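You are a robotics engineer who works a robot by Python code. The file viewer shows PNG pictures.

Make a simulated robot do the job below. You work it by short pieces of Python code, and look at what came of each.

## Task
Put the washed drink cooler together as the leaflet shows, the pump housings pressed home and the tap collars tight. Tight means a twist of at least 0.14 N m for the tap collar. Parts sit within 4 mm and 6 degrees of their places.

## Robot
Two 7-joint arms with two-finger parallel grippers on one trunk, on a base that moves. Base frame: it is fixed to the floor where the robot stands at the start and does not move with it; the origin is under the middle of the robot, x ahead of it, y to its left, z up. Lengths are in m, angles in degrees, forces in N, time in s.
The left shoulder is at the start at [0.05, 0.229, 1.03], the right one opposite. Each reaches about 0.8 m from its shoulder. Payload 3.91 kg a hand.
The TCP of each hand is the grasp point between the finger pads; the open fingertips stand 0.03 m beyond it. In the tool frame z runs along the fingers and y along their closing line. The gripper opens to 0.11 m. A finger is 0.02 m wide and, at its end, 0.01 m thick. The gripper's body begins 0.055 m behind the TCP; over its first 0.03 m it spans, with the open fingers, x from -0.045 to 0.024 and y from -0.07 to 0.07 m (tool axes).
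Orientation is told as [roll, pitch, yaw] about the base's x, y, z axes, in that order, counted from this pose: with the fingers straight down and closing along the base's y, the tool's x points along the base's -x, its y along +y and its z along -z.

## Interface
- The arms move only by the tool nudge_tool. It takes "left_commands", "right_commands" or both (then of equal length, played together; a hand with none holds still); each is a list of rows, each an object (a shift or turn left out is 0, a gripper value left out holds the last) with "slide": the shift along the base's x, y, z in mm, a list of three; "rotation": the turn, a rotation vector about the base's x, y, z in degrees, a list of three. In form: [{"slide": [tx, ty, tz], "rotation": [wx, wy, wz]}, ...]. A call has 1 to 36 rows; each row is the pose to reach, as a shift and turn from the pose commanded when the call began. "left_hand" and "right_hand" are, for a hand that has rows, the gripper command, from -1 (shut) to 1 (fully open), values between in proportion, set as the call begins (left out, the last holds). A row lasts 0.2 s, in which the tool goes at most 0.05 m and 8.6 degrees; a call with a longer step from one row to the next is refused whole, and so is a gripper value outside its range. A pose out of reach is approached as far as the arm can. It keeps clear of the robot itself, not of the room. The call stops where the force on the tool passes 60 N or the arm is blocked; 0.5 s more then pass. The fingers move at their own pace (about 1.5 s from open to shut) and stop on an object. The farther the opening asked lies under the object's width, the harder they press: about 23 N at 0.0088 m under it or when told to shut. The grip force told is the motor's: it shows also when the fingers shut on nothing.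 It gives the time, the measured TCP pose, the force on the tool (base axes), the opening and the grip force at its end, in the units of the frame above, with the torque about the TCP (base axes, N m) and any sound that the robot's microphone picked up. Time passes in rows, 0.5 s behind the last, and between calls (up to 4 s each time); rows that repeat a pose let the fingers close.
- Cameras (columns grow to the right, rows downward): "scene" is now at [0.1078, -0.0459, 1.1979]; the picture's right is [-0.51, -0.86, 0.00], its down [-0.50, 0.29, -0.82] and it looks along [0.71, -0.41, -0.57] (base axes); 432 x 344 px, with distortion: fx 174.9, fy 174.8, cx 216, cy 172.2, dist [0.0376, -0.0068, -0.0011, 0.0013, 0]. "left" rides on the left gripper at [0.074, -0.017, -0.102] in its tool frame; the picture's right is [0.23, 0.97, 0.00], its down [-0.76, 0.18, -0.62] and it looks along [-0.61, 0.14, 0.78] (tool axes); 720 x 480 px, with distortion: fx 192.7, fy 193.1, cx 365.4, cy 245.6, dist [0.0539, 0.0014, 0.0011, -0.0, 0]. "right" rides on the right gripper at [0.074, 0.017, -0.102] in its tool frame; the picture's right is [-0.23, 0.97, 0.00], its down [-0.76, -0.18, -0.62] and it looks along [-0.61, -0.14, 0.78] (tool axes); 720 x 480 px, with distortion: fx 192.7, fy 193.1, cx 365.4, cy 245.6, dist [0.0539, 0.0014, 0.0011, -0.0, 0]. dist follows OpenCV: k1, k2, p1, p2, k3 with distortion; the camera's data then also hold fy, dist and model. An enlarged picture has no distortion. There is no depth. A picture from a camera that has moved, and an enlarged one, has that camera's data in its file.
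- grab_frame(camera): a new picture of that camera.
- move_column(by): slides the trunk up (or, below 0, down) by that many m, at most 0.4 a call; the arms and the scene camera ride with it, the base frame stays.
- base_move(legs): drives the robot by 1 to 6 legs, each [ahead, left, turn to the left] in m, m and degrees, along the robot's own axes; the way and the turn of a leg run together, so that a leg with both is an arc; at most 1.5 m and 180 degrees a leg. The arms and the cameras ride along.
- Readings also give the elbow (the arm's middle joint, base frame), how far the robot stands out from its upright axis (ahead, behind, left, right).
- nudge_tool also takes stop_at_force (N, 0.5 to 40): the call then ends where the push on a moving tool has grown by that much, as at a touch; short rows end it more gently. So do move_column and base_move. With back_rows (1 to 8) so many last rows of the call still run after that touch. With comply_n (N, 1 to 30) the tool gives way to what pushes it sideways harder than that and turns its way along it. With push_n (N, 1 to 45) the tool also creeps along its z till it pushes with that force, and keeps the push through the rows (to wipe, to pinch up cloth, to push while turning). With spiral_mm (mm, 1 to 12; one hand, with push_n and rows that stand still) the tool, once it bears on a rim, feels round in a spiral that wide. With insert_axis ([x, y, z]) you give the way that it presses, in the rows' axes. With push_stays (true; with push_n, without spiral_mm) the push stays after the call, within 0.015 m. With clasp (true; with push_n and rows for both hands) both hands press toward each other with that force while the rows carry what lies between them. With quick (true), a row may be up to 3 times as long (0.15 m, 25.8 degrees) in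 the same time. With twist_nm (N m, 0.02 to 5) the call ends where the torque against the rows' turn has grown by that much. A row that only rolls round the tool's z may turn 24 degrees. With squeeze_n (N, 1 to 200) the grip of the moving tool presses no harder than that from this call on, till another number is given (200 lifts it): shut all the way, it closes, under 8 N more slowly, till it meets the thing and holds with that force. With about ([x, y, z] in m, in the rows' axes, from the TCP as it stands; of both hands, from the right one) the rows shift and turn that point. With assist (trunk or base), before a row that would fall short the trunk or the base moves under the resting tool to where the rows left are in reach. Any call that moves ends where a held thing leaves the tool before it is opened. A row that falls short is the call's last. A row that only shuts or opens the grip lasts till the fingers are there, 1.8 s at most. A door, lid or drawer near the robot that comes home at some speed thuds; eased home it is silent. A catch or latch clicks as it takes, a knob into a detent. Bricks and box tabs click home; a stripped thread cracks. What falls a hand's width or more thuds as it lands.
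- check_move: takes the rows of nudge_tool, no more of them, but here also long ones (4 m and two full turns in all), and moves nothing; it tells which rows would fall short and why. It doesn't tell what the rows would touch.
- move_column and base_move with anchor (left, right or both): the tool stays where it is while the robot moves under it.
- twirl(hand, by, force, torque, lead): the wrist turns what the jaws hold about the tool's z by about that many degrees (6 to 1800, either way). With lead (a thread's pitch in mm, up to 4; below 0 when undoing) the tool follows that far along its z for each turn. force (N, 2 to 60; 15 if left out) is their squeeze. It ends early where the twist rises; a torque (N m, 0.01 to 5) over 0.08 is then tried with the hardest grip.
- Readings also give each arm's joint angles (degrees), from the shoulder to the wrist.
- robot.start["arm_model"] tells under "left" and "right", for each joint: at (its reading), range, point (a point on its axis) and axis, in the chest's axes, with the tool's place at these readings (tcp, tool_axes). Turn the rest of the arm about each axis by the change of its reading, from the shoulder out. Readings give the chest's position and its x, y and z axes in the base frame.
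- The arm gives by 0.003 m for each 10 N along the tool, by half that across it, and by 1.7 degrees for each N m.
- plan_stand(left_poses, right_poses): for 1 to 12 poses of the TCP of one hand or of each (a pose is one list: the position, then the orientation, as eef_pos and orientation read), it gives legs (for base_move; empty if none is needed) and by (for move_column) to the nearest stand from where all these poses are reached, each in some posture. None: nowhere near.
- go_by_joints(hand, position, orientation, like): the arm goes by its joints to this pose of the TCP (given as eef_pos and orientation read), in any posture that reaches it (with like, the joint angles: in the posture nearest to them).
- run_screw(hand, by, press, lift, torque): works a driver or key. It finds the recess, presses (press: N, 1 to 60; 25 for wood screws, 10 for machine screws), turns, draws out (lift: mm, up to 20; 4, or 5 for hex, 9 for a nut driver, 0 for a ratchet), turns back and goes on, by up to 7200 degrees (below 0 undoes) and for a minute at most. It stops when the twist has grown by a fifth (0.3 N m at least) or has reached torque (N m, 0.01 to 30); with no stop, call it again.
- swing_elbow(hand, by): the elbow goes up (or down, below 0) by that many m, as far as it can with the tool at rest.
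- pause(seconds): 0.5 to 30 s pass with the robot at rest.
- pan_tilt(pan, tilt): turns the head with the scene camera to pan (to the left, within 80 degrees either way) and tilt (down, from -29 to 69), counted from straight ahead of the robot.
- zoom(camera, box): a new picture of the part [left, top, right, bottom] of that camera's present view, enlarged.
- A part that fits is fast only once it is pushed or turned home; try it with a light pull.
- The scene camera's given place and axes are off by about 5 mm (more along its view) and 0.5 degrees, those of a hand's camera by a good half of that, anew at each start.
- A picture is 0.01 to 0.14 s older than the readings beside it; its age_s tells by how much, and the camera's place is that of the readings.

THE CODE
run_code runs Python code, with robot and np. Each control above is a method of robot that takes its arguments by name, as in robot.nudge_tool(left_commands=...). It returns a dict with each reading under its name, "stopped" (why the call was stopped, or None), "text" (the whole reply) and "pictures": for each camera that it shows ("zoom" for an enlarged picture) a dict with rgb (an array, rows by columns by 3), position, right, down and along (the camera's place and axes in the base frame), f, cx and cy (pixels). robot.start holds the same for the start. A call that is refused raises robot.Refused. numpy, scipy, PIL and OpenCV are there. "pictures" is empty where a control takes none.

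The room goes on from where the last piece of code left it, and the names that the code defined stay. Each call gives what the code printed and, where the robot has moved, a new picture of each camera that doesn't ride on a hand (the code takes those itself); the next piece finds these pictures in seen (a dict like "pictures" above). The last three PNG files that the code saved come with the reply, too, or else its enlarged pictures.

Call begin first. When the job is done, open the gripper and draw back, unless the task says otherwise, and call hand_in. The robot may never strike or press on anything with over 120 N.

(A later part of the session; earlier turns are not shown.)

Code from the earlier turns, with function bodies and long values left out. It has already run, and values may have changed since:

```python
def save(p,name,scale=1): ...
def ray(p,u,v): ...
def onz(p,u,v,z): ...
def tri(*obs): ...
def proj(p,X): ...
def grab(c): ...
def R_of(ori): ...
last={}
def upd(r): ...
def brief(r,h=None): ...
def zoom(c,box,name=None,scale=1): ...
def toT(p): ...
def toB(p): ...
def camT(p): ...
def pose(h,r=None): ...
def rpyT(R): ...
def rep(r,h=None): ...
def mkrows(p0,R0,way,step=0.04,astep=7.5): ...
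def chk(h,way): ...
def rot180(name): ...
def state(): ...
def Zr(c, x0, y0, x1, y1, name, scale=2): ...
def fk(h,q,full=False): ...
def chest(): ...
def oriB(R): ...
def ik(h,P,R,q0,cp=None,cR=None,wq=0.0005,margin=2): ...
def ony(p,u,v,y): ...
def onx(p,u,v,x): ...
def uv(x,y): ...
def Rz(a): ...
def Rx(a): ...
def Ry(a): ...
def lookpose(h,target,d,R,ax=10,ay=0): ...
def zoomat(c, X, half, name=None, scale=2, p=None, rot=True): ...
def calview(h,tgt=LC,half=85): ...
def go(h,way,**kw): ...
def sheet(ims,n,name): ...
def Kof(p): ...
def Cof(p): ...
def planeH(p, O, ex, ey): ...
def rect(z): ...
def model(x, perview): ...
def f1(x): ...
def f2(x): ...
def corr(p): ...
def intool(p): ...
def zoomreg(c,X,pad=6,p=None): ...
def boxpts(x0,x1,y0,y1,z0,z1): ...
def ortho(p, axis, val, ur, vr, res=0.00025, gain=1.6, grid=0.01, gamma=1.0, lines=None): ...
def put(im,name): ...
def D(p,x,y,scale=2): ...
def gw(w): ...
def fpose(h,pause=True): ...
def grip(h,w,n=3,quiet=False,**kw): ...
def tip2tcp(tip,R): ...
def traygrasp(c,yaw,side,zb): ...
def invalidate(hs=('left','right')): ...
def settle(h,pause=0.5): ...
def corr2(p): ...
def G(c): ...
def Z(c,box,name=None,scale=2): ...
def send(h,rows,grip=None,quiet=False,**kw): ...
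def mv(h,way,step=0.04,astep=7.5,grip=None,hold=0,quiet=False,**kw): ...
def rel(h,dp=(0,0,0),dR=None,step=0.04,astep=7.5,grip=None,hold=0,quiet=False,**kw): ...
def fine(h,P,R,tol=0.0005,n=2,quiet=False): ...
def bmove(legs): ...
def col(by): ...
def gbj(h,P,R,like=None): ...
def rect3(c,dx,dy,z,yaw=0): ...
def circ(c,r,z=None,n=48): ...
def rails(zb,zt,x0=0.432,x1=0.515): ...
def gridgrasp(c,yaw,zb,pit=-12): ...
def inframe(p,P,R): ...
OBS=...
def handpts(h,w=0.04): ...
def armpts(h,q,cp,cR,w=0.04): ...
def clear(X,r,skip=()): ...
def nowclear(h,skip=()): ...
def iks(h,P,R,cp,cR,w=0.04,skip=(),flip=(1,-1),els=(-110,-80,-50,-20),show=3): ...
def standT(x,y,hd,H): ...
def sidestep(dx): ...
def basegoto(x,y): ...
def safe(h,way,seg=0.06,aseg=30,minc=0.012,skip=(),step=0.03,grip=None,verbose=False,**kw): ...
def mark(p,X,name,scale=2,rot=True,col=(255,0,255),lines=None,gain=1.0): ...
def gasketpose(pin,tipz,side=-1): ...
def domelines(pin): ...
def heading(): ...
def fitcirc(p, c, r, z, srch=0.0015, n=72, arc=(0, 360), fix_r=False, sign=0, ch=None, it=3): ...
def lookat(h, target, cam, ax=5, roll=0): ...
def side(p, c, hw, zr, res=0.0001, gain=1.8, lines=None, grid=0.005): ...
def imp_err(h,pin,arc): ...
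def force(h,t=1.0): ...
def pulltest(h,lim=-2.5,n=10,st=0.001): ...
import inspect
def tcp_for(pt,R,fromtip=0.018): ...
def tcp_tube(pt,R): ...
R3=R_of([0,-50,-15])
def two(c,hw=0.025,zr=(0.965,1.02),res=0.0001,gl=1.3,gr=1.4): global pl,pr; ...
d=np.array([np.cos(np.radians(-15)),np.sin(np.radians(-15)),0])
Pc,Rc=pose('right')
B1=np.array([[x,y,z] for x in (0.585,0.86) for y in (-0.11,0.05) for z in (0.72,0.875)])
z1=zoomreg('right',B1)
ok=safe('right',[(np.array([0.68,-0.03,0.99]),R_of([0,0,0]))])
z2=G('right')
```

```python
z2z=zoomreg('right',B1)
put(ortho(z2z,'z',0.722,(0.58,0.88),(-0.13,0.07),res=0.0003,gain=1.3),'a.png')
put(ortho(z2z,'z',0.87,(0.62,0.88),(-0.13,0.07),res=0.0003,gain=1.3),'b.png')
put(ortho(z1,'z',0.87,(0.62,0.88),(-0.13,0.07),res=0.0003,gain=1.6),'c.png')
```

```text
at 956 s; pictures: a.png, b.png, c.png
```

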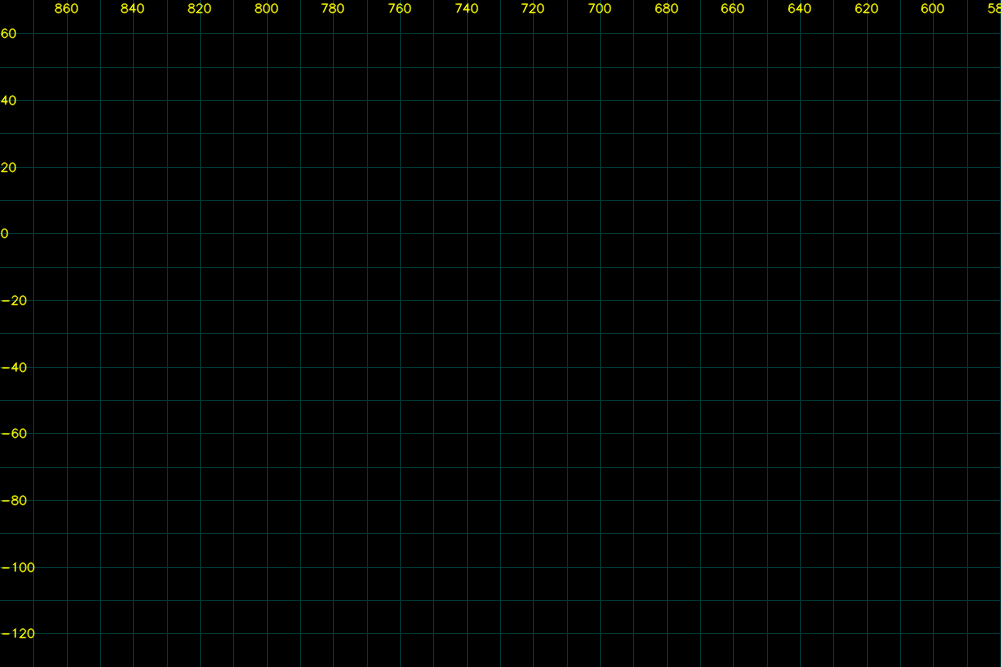

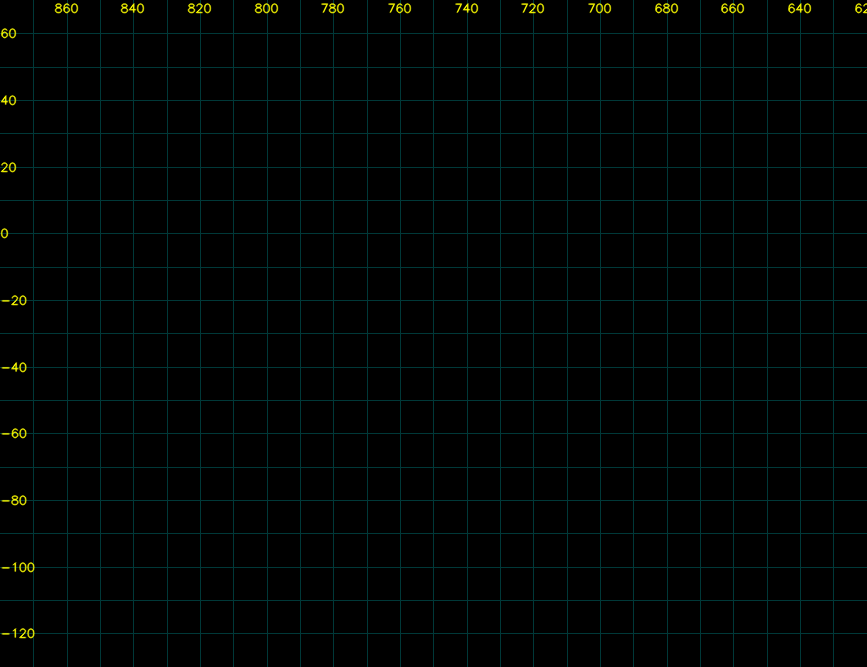

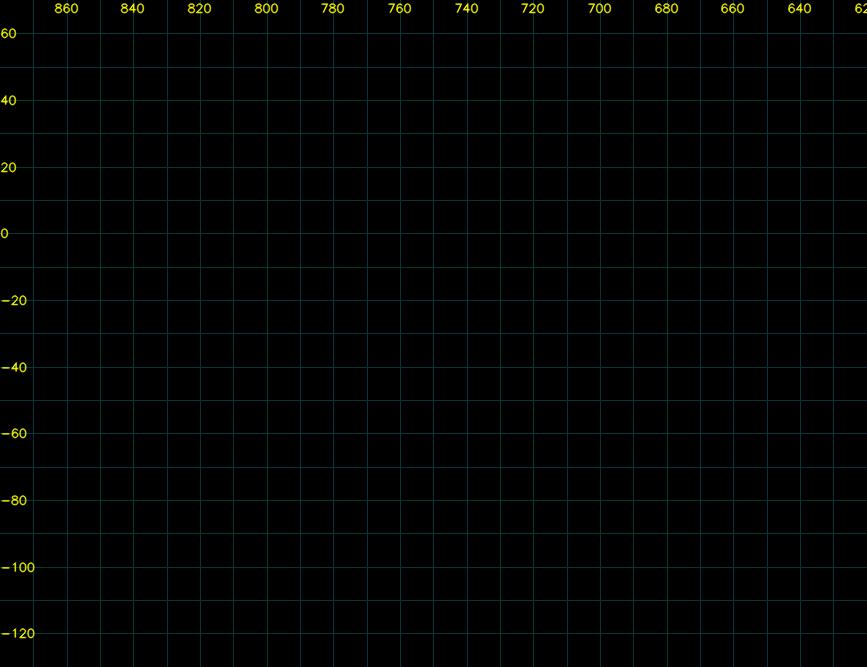

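```python
put(ortho(z2z,'z',0.722,(-0.13,0.07),(0.58,0.88),res=0.0003,gain=1.3),'a.png')
put(ortho(z2z,'z',0.87,(-0.13,0.07),(0.62,0.88),res=0.0003,gain=1.3),'b.png')
put(ortho(z1,'z',0.87,(-0.13,0.07),(0.62,0.88),res=0.0003,gain=1.6),'c.png')
```

```text
at 956 s; pictures: a.png, b.png, c.png
```

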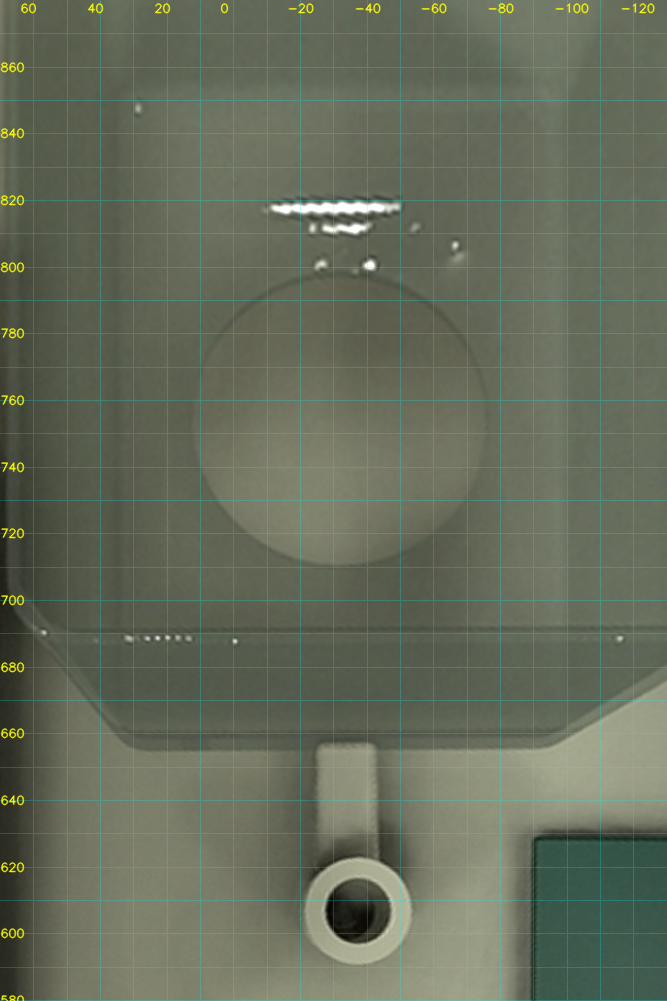

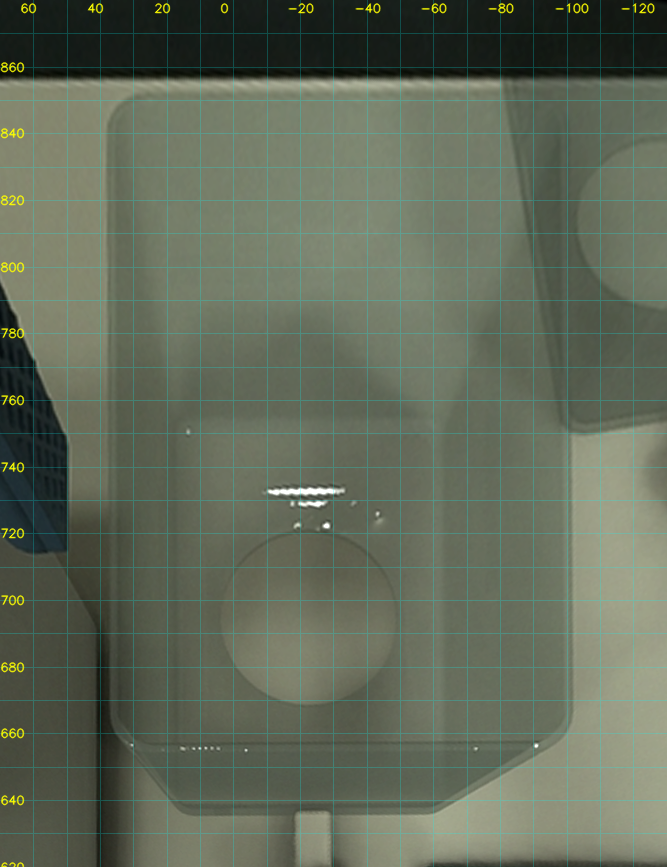

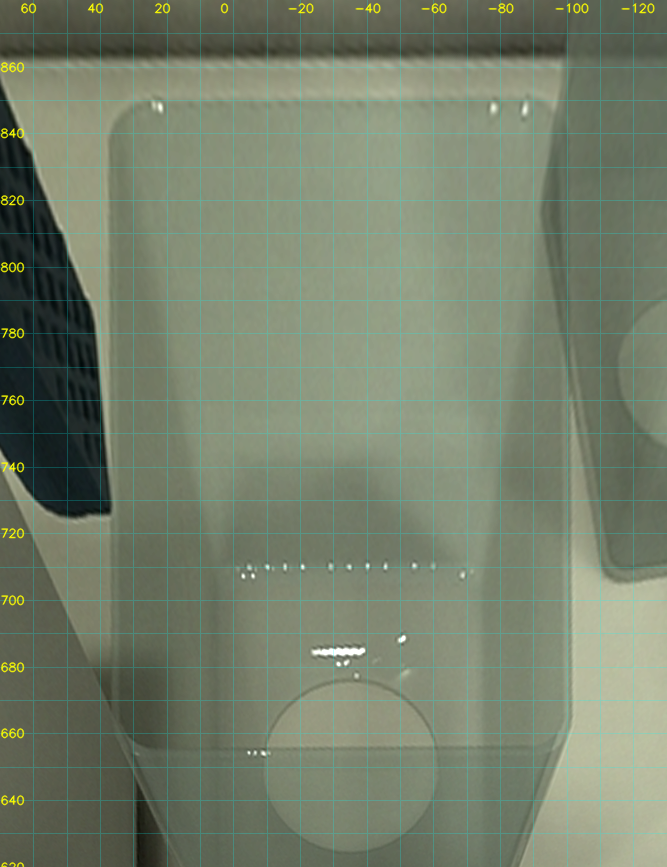

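```python
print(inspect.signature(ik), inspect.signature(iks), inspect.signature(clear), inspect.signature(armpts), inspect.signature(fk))
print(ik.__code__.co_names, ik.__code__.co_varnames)
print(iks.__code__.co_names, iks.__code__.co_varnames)
print(last.keys() if isinstance(last,dict) else type(last))
for pitch in (-15,-25,-35):
    R=R_of([0,pitch,0])
    for P in [(0.745,-0.1005,0.842),(0.745,-0.1005,1.20),(0.618,0.2435,1.20),(0.618,0.2435,1.04)]:
        try: print(pitch,P,iks('right',np.array(P),R))
        except Exception as e: print(e)
```

```text
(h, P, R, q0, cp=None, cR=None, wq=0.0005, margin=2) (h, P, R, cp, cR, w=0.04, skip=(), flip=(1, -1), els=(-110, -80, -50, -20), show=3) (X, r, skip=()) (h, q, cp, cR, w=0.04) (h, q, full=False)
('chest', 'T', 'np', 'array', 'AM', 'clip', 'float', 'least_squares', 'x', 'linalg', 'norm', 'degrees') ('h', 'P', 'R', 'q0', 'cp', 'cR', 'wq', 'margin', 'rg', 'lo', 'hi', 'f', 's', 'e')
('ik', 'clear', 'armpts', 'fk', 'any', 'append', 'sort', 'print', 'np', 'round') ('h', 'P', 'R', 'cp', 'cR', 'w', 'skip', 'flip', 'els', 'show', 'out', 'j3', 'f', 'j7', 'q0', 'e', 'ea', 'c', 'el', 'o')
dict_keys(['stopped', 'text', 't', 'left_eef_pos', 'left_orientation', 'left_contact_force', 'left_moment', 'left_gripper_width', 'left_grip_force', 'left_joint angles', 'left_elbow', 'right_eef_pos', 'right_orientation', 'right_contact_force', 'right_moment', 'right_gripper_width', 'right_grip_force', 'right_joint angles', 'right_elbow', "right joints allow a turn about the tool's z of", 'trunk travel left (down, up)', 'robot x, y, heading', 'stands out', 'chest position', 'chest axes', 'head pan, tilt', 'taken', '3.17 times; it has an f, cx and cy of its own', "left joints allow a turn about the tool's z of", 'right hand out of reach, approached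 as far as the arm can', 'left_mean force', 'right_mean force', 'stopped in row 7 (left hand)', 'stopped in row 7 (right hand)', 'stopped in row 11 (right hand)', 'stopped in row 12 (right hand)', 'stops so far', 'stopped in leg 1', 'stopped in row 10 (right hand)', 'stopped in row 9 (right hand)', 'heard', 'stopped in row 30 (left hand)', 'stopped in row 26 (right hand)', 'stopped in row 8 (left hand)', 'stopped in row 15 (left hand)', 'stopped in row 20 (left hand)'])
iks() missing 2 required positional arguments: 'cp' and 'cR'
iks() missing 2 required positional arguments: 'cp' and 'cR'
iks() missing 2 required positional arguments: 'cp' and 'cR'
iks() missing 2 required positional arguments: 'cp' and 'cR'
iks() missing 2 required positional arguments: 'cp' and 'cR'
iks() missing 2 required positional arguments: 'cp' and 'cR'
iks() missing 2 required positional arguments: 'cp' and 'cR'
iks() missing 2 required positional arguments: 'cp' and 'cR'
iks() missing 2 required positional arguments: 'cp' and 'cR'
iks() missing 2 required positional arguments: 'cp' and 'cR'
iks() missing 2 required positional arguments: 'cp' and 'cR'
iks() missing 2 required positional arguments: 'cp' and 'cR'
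at 956 s; pictures: none, as the robot has not moved
```

```python
print(last['trunk travel left (down, up)'])
cR=np.eye(3)
for pitch in (-15,-30):
    R=R_of([0,pitch,0])
    for cp in [np.array([0.12,0.22,1.27])]:
        for P in [(0.745,-0.1005,0.842),(0.745,-0.1005,1.20),(0.618,0.2435,1.20),(0.618,0.2435,1.04)]:
            print(pitch,cp,P); iks('right',np.array(P),R,cp,cR,w=0.01,skip=('bowl1',),flip=(1,),show=2)
```

```text
[-0.472, 0.031]
-15 [0.12 0.22 1.27] (0.745, -0.1005, 0.842)
    (0.0773, 'bowl2', 10) [  71.   28. -107.   40.   94.  -46.   15.] [ 0.435 -0.137  1.171]
    (0.0773, 'bowl2', 10) [ 63.  28. -85.  40.  77. -52.  14.] [ 0.423 -0.139  1.146]
-15 [0.12 0.22 1.27] (0.745, -0.1005, 1.2)
    (0.2702, 'stubeR', 9) [ 110.   39. -105.   61.   99.  -81.   21.] [ 0.41  -0.189  1.35 ]
    (0.2702, 'stubeR', 9) [ 99.  39. -83.  61.  85. -90.  21.] [ 0.418 -0.191  1.311]
-15 [0.12 0.22 1.27] (0.618, 0.2435, 1.2)
    (0.1415, 'stubeL', 50) [ 118.    7. -106.   82.  105.  -78.   72.] [ 0.446 -0.029  1.411]
    (0.1415, 'stubeL', 50) [111.   9. -96.  82.  96. -85.  73.] [ 0.46  -0.037  1.377]
-15 [0.12 0.22 1.27] (0.618, 0.2435, 1.04)
    (0.0255, 'stubeL', 50) [ 86.  10. -93.  86.  71. -83.  78.] [ 0.478 -0.042  1.246]
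    (0.0255, 'stubeL', 50) [  96.    8. -106.   86.   82.  -72.   80.] [ 0.479 -0.034  1.296]
-30 [0.12 0.22 1.27] (0.745, -0.1005, 0.842)
    (0.0907, 'bowl2', 47) [ 60.  37. -87.  57.  60. -37.  33.] [ 0.394 -0.182  1.141]
    (0.0907, 'bowl2', 47) [  74.   35. -117.   57.   74.  -26.   42.] [ 0.421 -0.172  1.188]
-30 [0.12 0.22 1.27] (0.745, -0.1005, 1.2)
    (0.2599, 'stubeR', 9) [106.  49. -97.  78.  84. -70.  31.] [ 0.381 -0.23   1.327]
    (0.2599, 'stubeR', 9) [ 92.  48. -76.  78.  74. -80.  29.] [ 0.39  -0.228  1.284]
-30 [0.12 0.22 1.27] (0.618, 0.2435, 1.2)
    (0.141, 'stubeL', 50) [102.  11. -87.  94.  73. -91.  82.] [ 0.471 -0.051  1.337]
    (0.141, 'stubeL', 50) [113.  11. -99.  94.  82. -80.  85.] [ 0.454 -0.048  1.389]
-30 [0.12 0.22 1.27] (0.618, 0.2435, 1.04)
    (0.0255, 'stubeL', 50) [ 67.  10. -76.  96.  39. -95.  77.] [ 0.457 -0.046  1.156]
    (0.0255, 'stubeL', 50) [  97.    9. -109.   96.   63.  -71.   95.] [ 0.478 -0.038  1.299]
at 956 s; pictures: none, as the robot has not moved
```

```python
RW=R_of([0,-28,0])
safe('right',[(np.array([0.66,-0.09,0.98]),RW)],grip=gw(0.04))
basegoto(0.125,0.22)
print(chest(),heading(),pose('right')[0])
Ph=np.array([0.742,-0.1005,0.915])
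ok=safe('right',[(Ph,RW)],verbose=True)
if ok:
    settle('right'); fine('right',Ph,RW)
    p=G('right'); mark(p,None,'a.png',gain=1.3,lines=[np.array([[0.6545,-0.102,0.868],[0.8545,-0.102,0.868],[0.8545,0.038,0.868],[0.6545,0.038,0.868],[0.6545,-0.102,0.868]])])
    put(ortho(p,'z',0.868,(-0.13,0.07),(0.62,0.88),res=0.0003,gain=1.6),'b.png')
    put(ortho(p,'z',0.722,(-0.13,0.07),(0.62,0.88),res=0.0003,gain=1.6),'c.png')
```

```text
right clear (0.0966, 'bowl1', 50) [49.4, 44.8, -46.4, 85.1, 47.8, -74.0, 29.1] elbow [ 0.301 -0.214  1.11 ] H 1.25
base [0.1235 0.2207 1.251 ] heading 0.8 None
  took 1.2
(array([0.1235, 0.2207, 1.251 ]), array([[ 0.9999, -0.0143,  0.0007],
       [ 0.0143,  0.9999,  0.0002],
       [-0.0007, -0.0002,  1.    ]])) 0.8221060629006547 [ 0.7242 -0.0889  0.9798]
[ 0.733 -0.095  0.948] (0.065, 'bowl1', 50) [47.8, 42.8, -47.0, 79.6, 46.6, -69.2, 26.8] [ 0.368 -0.202  1.1  ]
[ 0.742 -0.1    0.915] (0.0307, 'bowl1', 50) [46.9, 39.8, -47.7, 72.5, 45.6, -64.3, 24.0] [ 0.37  -0.191  1.093]
right clear (0.0307, 'bowl1', 50) [46.9, 39.8, -47.7, 72.5, 45.6, -64.3, 24.0] elbow [ 0.37  -0.191  1.093] H 1.251
right at [ 0.7417 -0.1005  0.9154] [  0.  -28.   -0.2] err mm [ 0.3  0.  -0.4]
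at 964 s; pictures: scene, a.png, b.png, c.png
```

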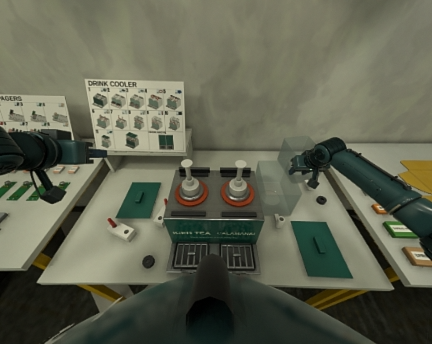

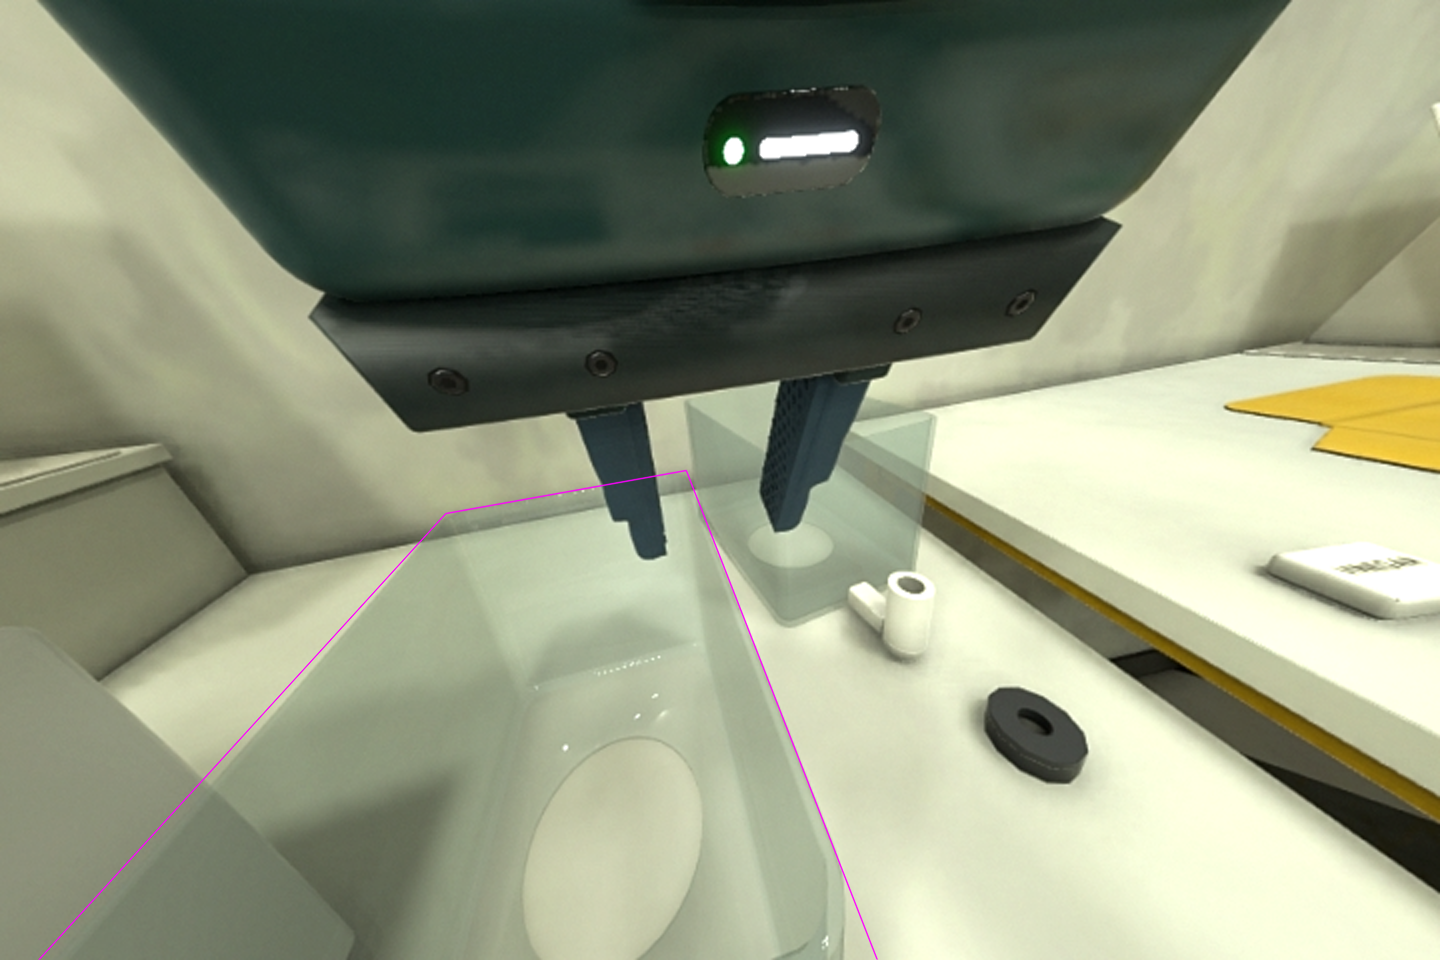

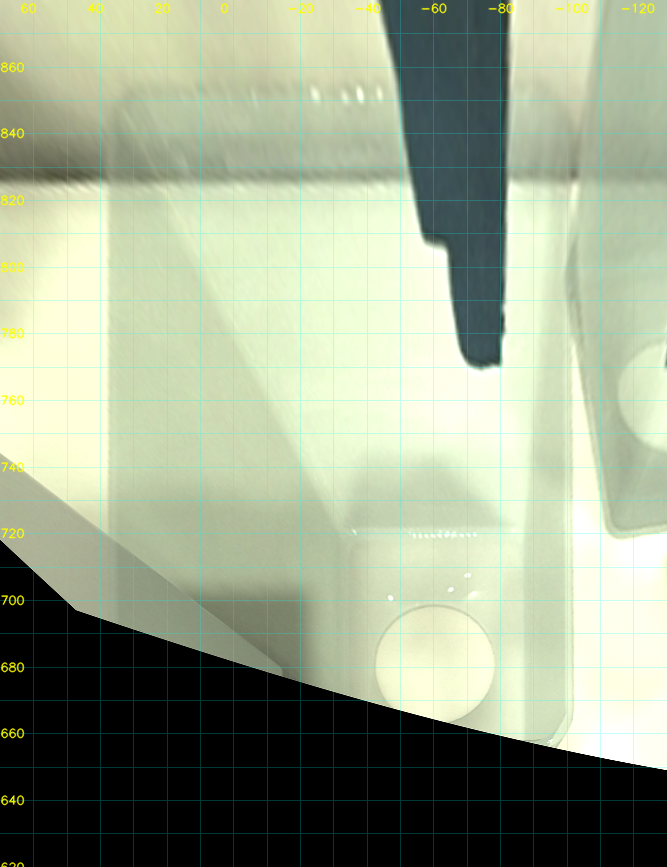

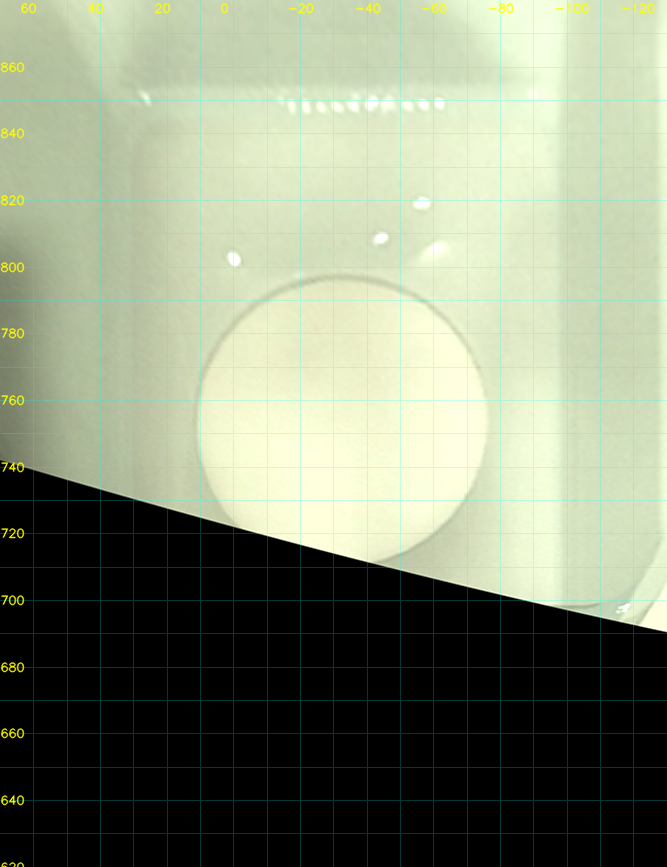

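```python
Pg=np.array([0.742,-0.1005,0.848])
mv('right',(Pg,RW),step=0.008,stop_at_force=4)
settle('right'); fine('right',Pg,RW)
f0=force('right',1.0); print(f0)
grip('right',0.008,n=3); r=grip('right',0,n=3)
Pc,Rc=pose('right')
holeT=Rc.T@(np.array([0.7542,-0.0322,0.720])-Pc); RbT=Rc.T.copy()
pg0=G('right')
mv('right',(Pg+[0,0,0.015],RW),step=0.003,hold=2)
print(force('right',1.0))
pg1=G('right')
mark(pg0,None,'a.png',gain=1.1); mark(pg1,None,'b.png',gain=1.1)
```

```text
right T [ 0.7418 -0.1004  0.8501] rpy [ -0.  -28.    0.3] F [0.1 0.6 0.3] M [ 0.02 -0.02  0.03] w 0.0397 g 0.1
   right joints allow a turn about the tool's z of: [230.0, -210.0] | stops so far: 1
right at [ 0.742  -0.1005  0.8479] [ -0.  -28.    0.3] err mm [-0.   0.   0.1]
(array([-0.3661,  0.1897,  0.2   ]), array([ 0.0018, -0.0282, -0.01  ]))
right T [ 0.7414 -0.101   0.8472] rpy [ -0.  -28.1   0.3] F [0.1 0.1 0.1] M [0.01 0.01 0.03] w 0.0073 g 0.0
   right joints allow a turn about the tool's z of: [230.0, -210.0] | stops so far: 1
right T [ 0.7414 -0.1008  0.8472] rpy [  0.  -28.1   0.4] F [0.4 0.8 0.6] M [-0.01 -0.    0.  ] w 0.0031 g 22.8
   right joints allow a turn about the tool's z of: [230.0, -210.0] | stops so far: 1
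right T [ 0.7411 -0.1022  0.8619] rpy [  0.1 -27.8  -0.2] F [ 1.   0.2 -4.4] M [-0.29  0.02 -0.03] w 0.0031 g 22.7
   right joints allow a turn about the tool's z of: [230.0, -210.0] | stops so far: 1
(array([ 0.3794,  0.7322, -3.9   ]), array([-0.3048,  0.0022,  0.01  ]))
at 977 s; pictures: scene, a.png, b.png
```

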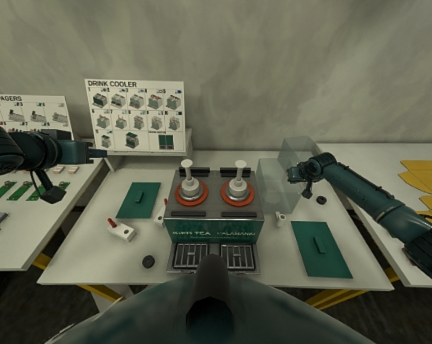

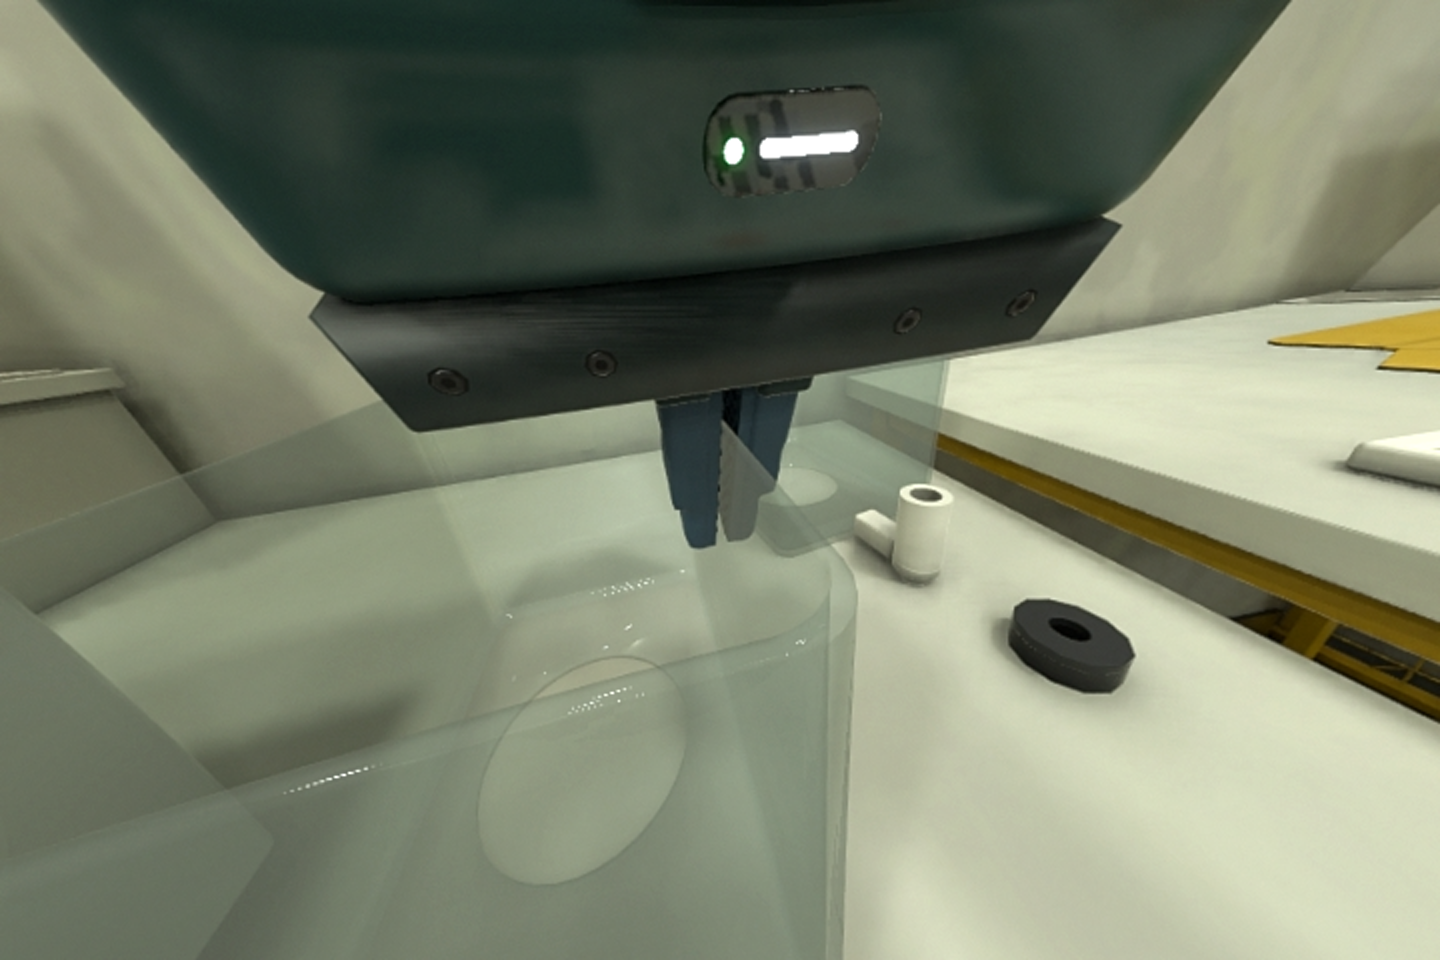

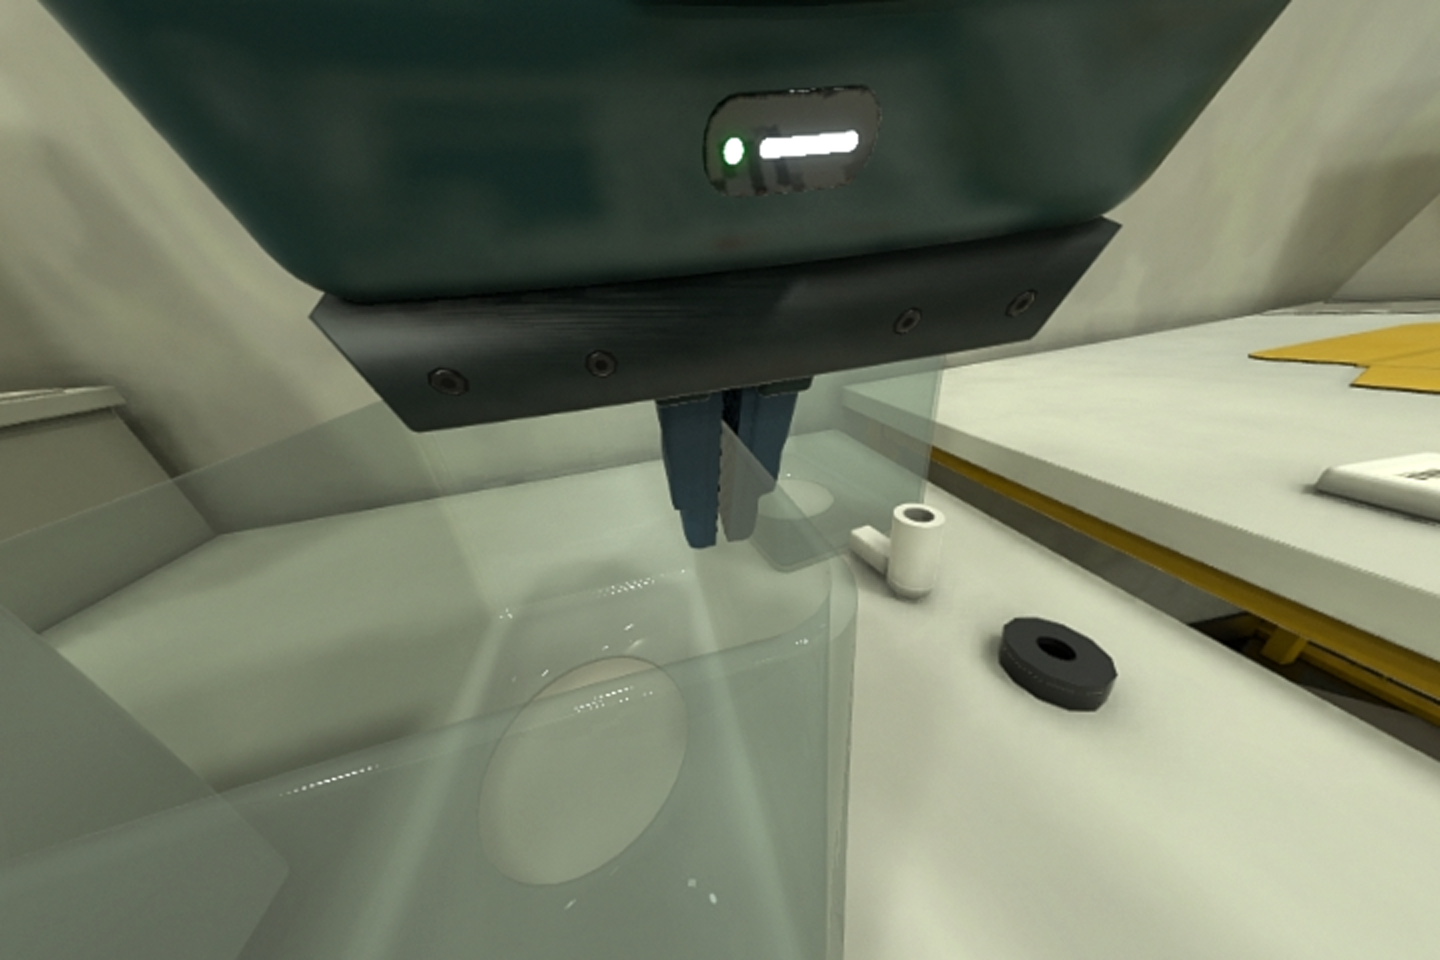

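```python
del OBS['bowl1'], OBS['tap1']
Po,Ro=lookat('left',(0.628,0.312,0.97),(0.57,0.66,0.98)); print(Po,rpyT(Ro))
ok=safe('left',[(np.array([0.60,0.57,1.08]),R_of([0,-65,-40])),(Po,Ro)],verbose=False)
ok=safe('right',[(np.array([0.742,-0.1005,0.95]),RW),(np.array([0.70,-0.1005,1.205]),RW)],verbose=True,step=0.02)
print(force('right',0.5)); p=G('right'); mark(p,None,'a.png',gain=1.1)
```

```text
[0.6048 0.5544 1.0417] [ -0.     -83.3764 -80.5377]
left clear (0.1451, 'pistA', 43) [33.3, 57.7, -35.3, 67.5, 148.7, -82.8, -97.0] elbow [0.276 0.708 1.11 ] H 1.251
[ 0.742 -0.1    0.907] (0.0995, 'bowl2', 47) [46.4, 39.8, -48.0, 72.1, 45.6, -63.4, 24.0] [ 0.368 -0.192  1.09 ]
[ 0.742 -0.1    0.95 ] (0.1188, 'bowl2', 47) [49.1, 41.5, -46.6, 76.2, 47.1, -69.1, 24.5] [ 0.373 -0.198  1.104]
[ 0.734 -0.1    1.001] (0.1607, 'bowl2', 47) [51.9, 44.2, -44.6, 82.5, 49.3, -76.2, 25.9] [ 0.371 -0.21   1.12 ]
[ 0.725 -0.1    1.052] (0.1854, 'stubeR', 9) [55.4, 46.1, -42.6, 87.0, 51.8, -83.1, 26.7] [ 0.371 -0.217  1.132]
[ 0.717 -0.1    1.103] (0.1998, 'stubeR', 9) [60.9, 47.3, -42.3, 89.4, 55.0, -89.3, 27.6] [ 0.381 -0.224  1.154]
[ 0.708 -0.1    1.154] (0.2266, 'stubeR', 9) [66.4, 47.2, -40.6, 90.4, 57.4, -96.2, 27.6] [ 0.388 -0.225  1.175]
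[ 0.7   -0.1    1.205] (0.2604, 'stubeR', 9) [72.4, 46.3, -39.2, 90.0, 59.2, -102.4, 27.3] [ 0.397 -0.22   1.198]
right clear (0.2604, 'stubeR', 9) [72.4, 46.3, -39.2, 90.0, 59.2, -102.4, 27.3] elbow [ 0.397 -0.22   1.198] H 1.251
(array([-0.397 , -0.4499, -3.8   ]), array([-0.3048,  0.0022,  0.02  ]))
at 990 s; pictures: scene, a.png
```

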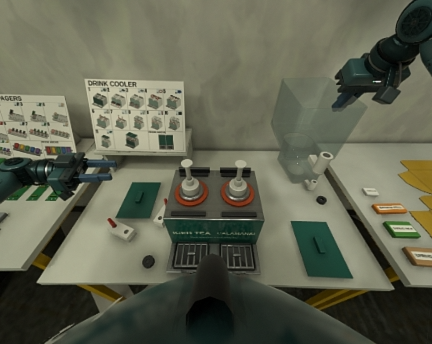

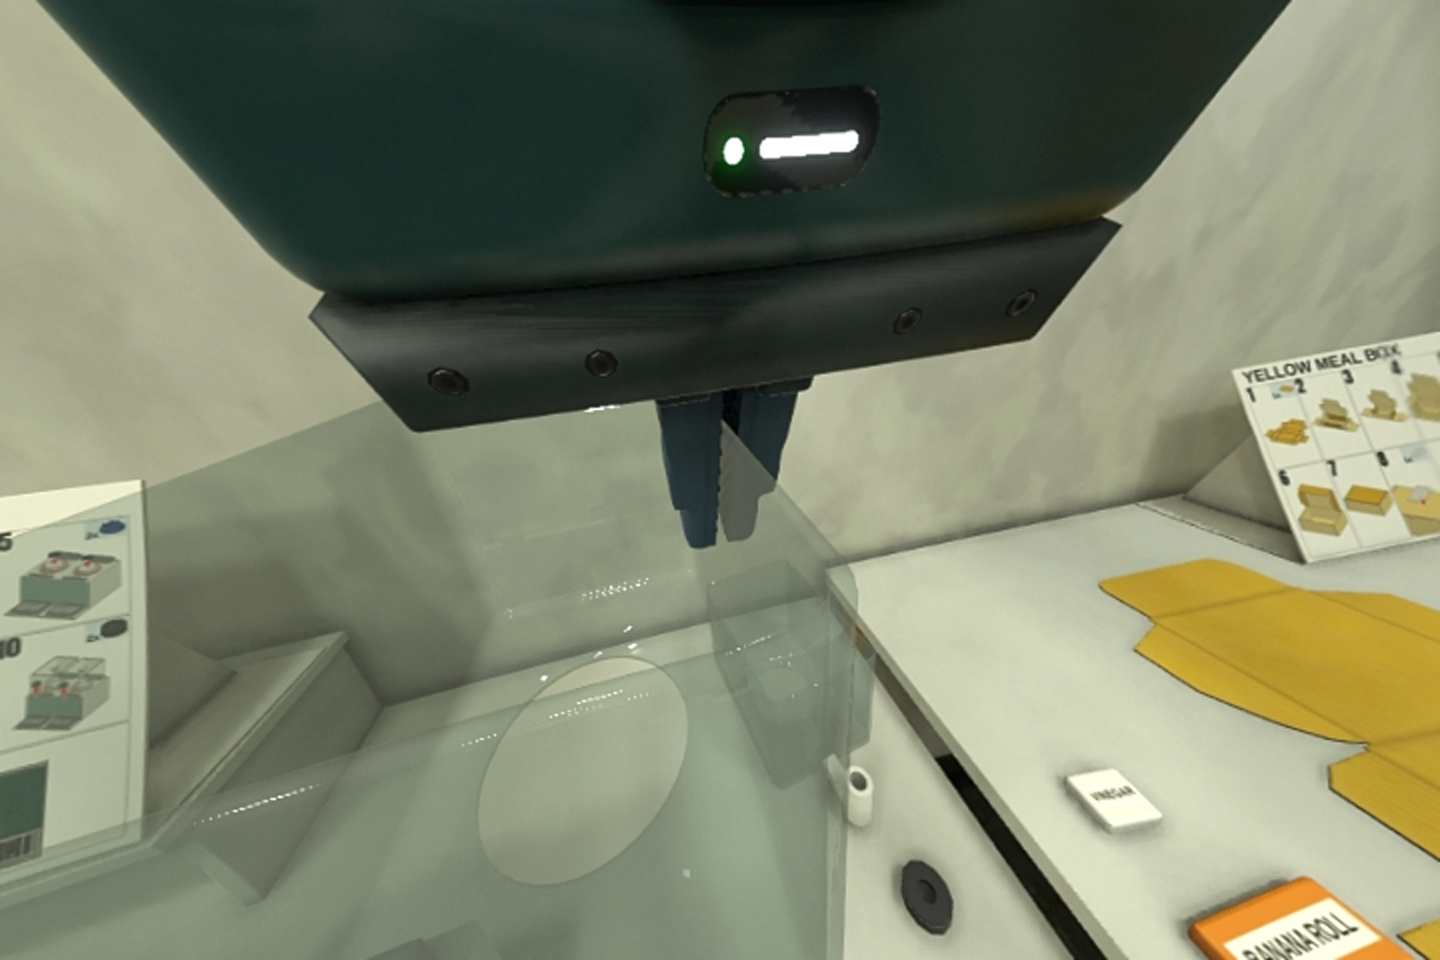

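```python
r=robot.swing_elbow(hand='right',by=0.08); rep(r,'right'); invalidate(['right']); settle('right')
print(last['right_joint angles'], last['right_elbow'])
def tcp_hole(pt,R): return np.array(pt)-R@holeT
PL=tcp_hole((0.6277,0.3120,1.078),RW); print(PL)
ok=safe('right',[(PL,RW)],verbose=True,step=0.02)
if ok:
    settle('right'); settle('left')
    p=G('right'); mark(p,None,'a.png',gain=1.1)
    pl=zoomreg('left',np.array([[x,y,z] for x in (0.46,0.75) for y in (0.24,0.39) for z in (0.9,1.23)])); mark(pl,None,'b.png',gain=1.2)
```

```text
right T [ 0.7011 -0.1027  1.205 ] rpy [  0.  -28.2  -0.2] F [ 0.5  0.5 -3.3] M [-0.28 -0.    0.01] w 0.0031 g 23.2
   stops so far: 1
[81.7, 52.4, -55.7, 90.2, 68.3, -94.0, 31.4] [0.0712, -0.4465, 1.2333]
[0.6147 0.2435 1.2052]
[ 0.686 -0.044  1.205] (0.218, 'stubeR', 50) [81.8, 47.9, -56.3, 96.5, 66.7, -97.5, 40.8] [ 0.399 -0.222  1.231]
[0.672 0.013 1.205] (0.1764, 'stubeR', 50) [82.3, 41.6, -57.5, 100.3, 64.9, -100.9, 49.6] [ 0.419 -0.196  1.231]
[0.658 0.071 1.205] (0.1516, 'stubeR', 50) [83.9, 34.7, -59.8, 101.5, 64.3, -103.6, 56.9] [ 0.441 -0.166  1.239]
[0.643 0.128 1.205] (0.1406, 'stubeR', 50) [87.6, 27.4, -64.8, 101.3, 65.1, -104.4, 65.4] [ 0.462 -0.131  1.246]
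[0.629 0.186 1.205] (0.141, 'stubeR', 47) [93.0, 19.9, -71.8, 98.5, 67.9, -102.1, 73.1] [ 0.473 -0.092  1.277]
[0.615 0.243 1.205] (0.1479, 'stubeL', 50) [97.3, 11.0, -76.0, 93.5, 70.1, -100.8, 78.7] [ 0.481 -0.042  1.296]
right clear (0.1479, 'stubeL', 50) [97.3, 11.0, -76.0, 93.5, 70.1, -100.8, 78.7] elbow [ 0.481 -0.042  1.296] H 1.251
at 999 s; pictures: scene, a.png, b.png
```

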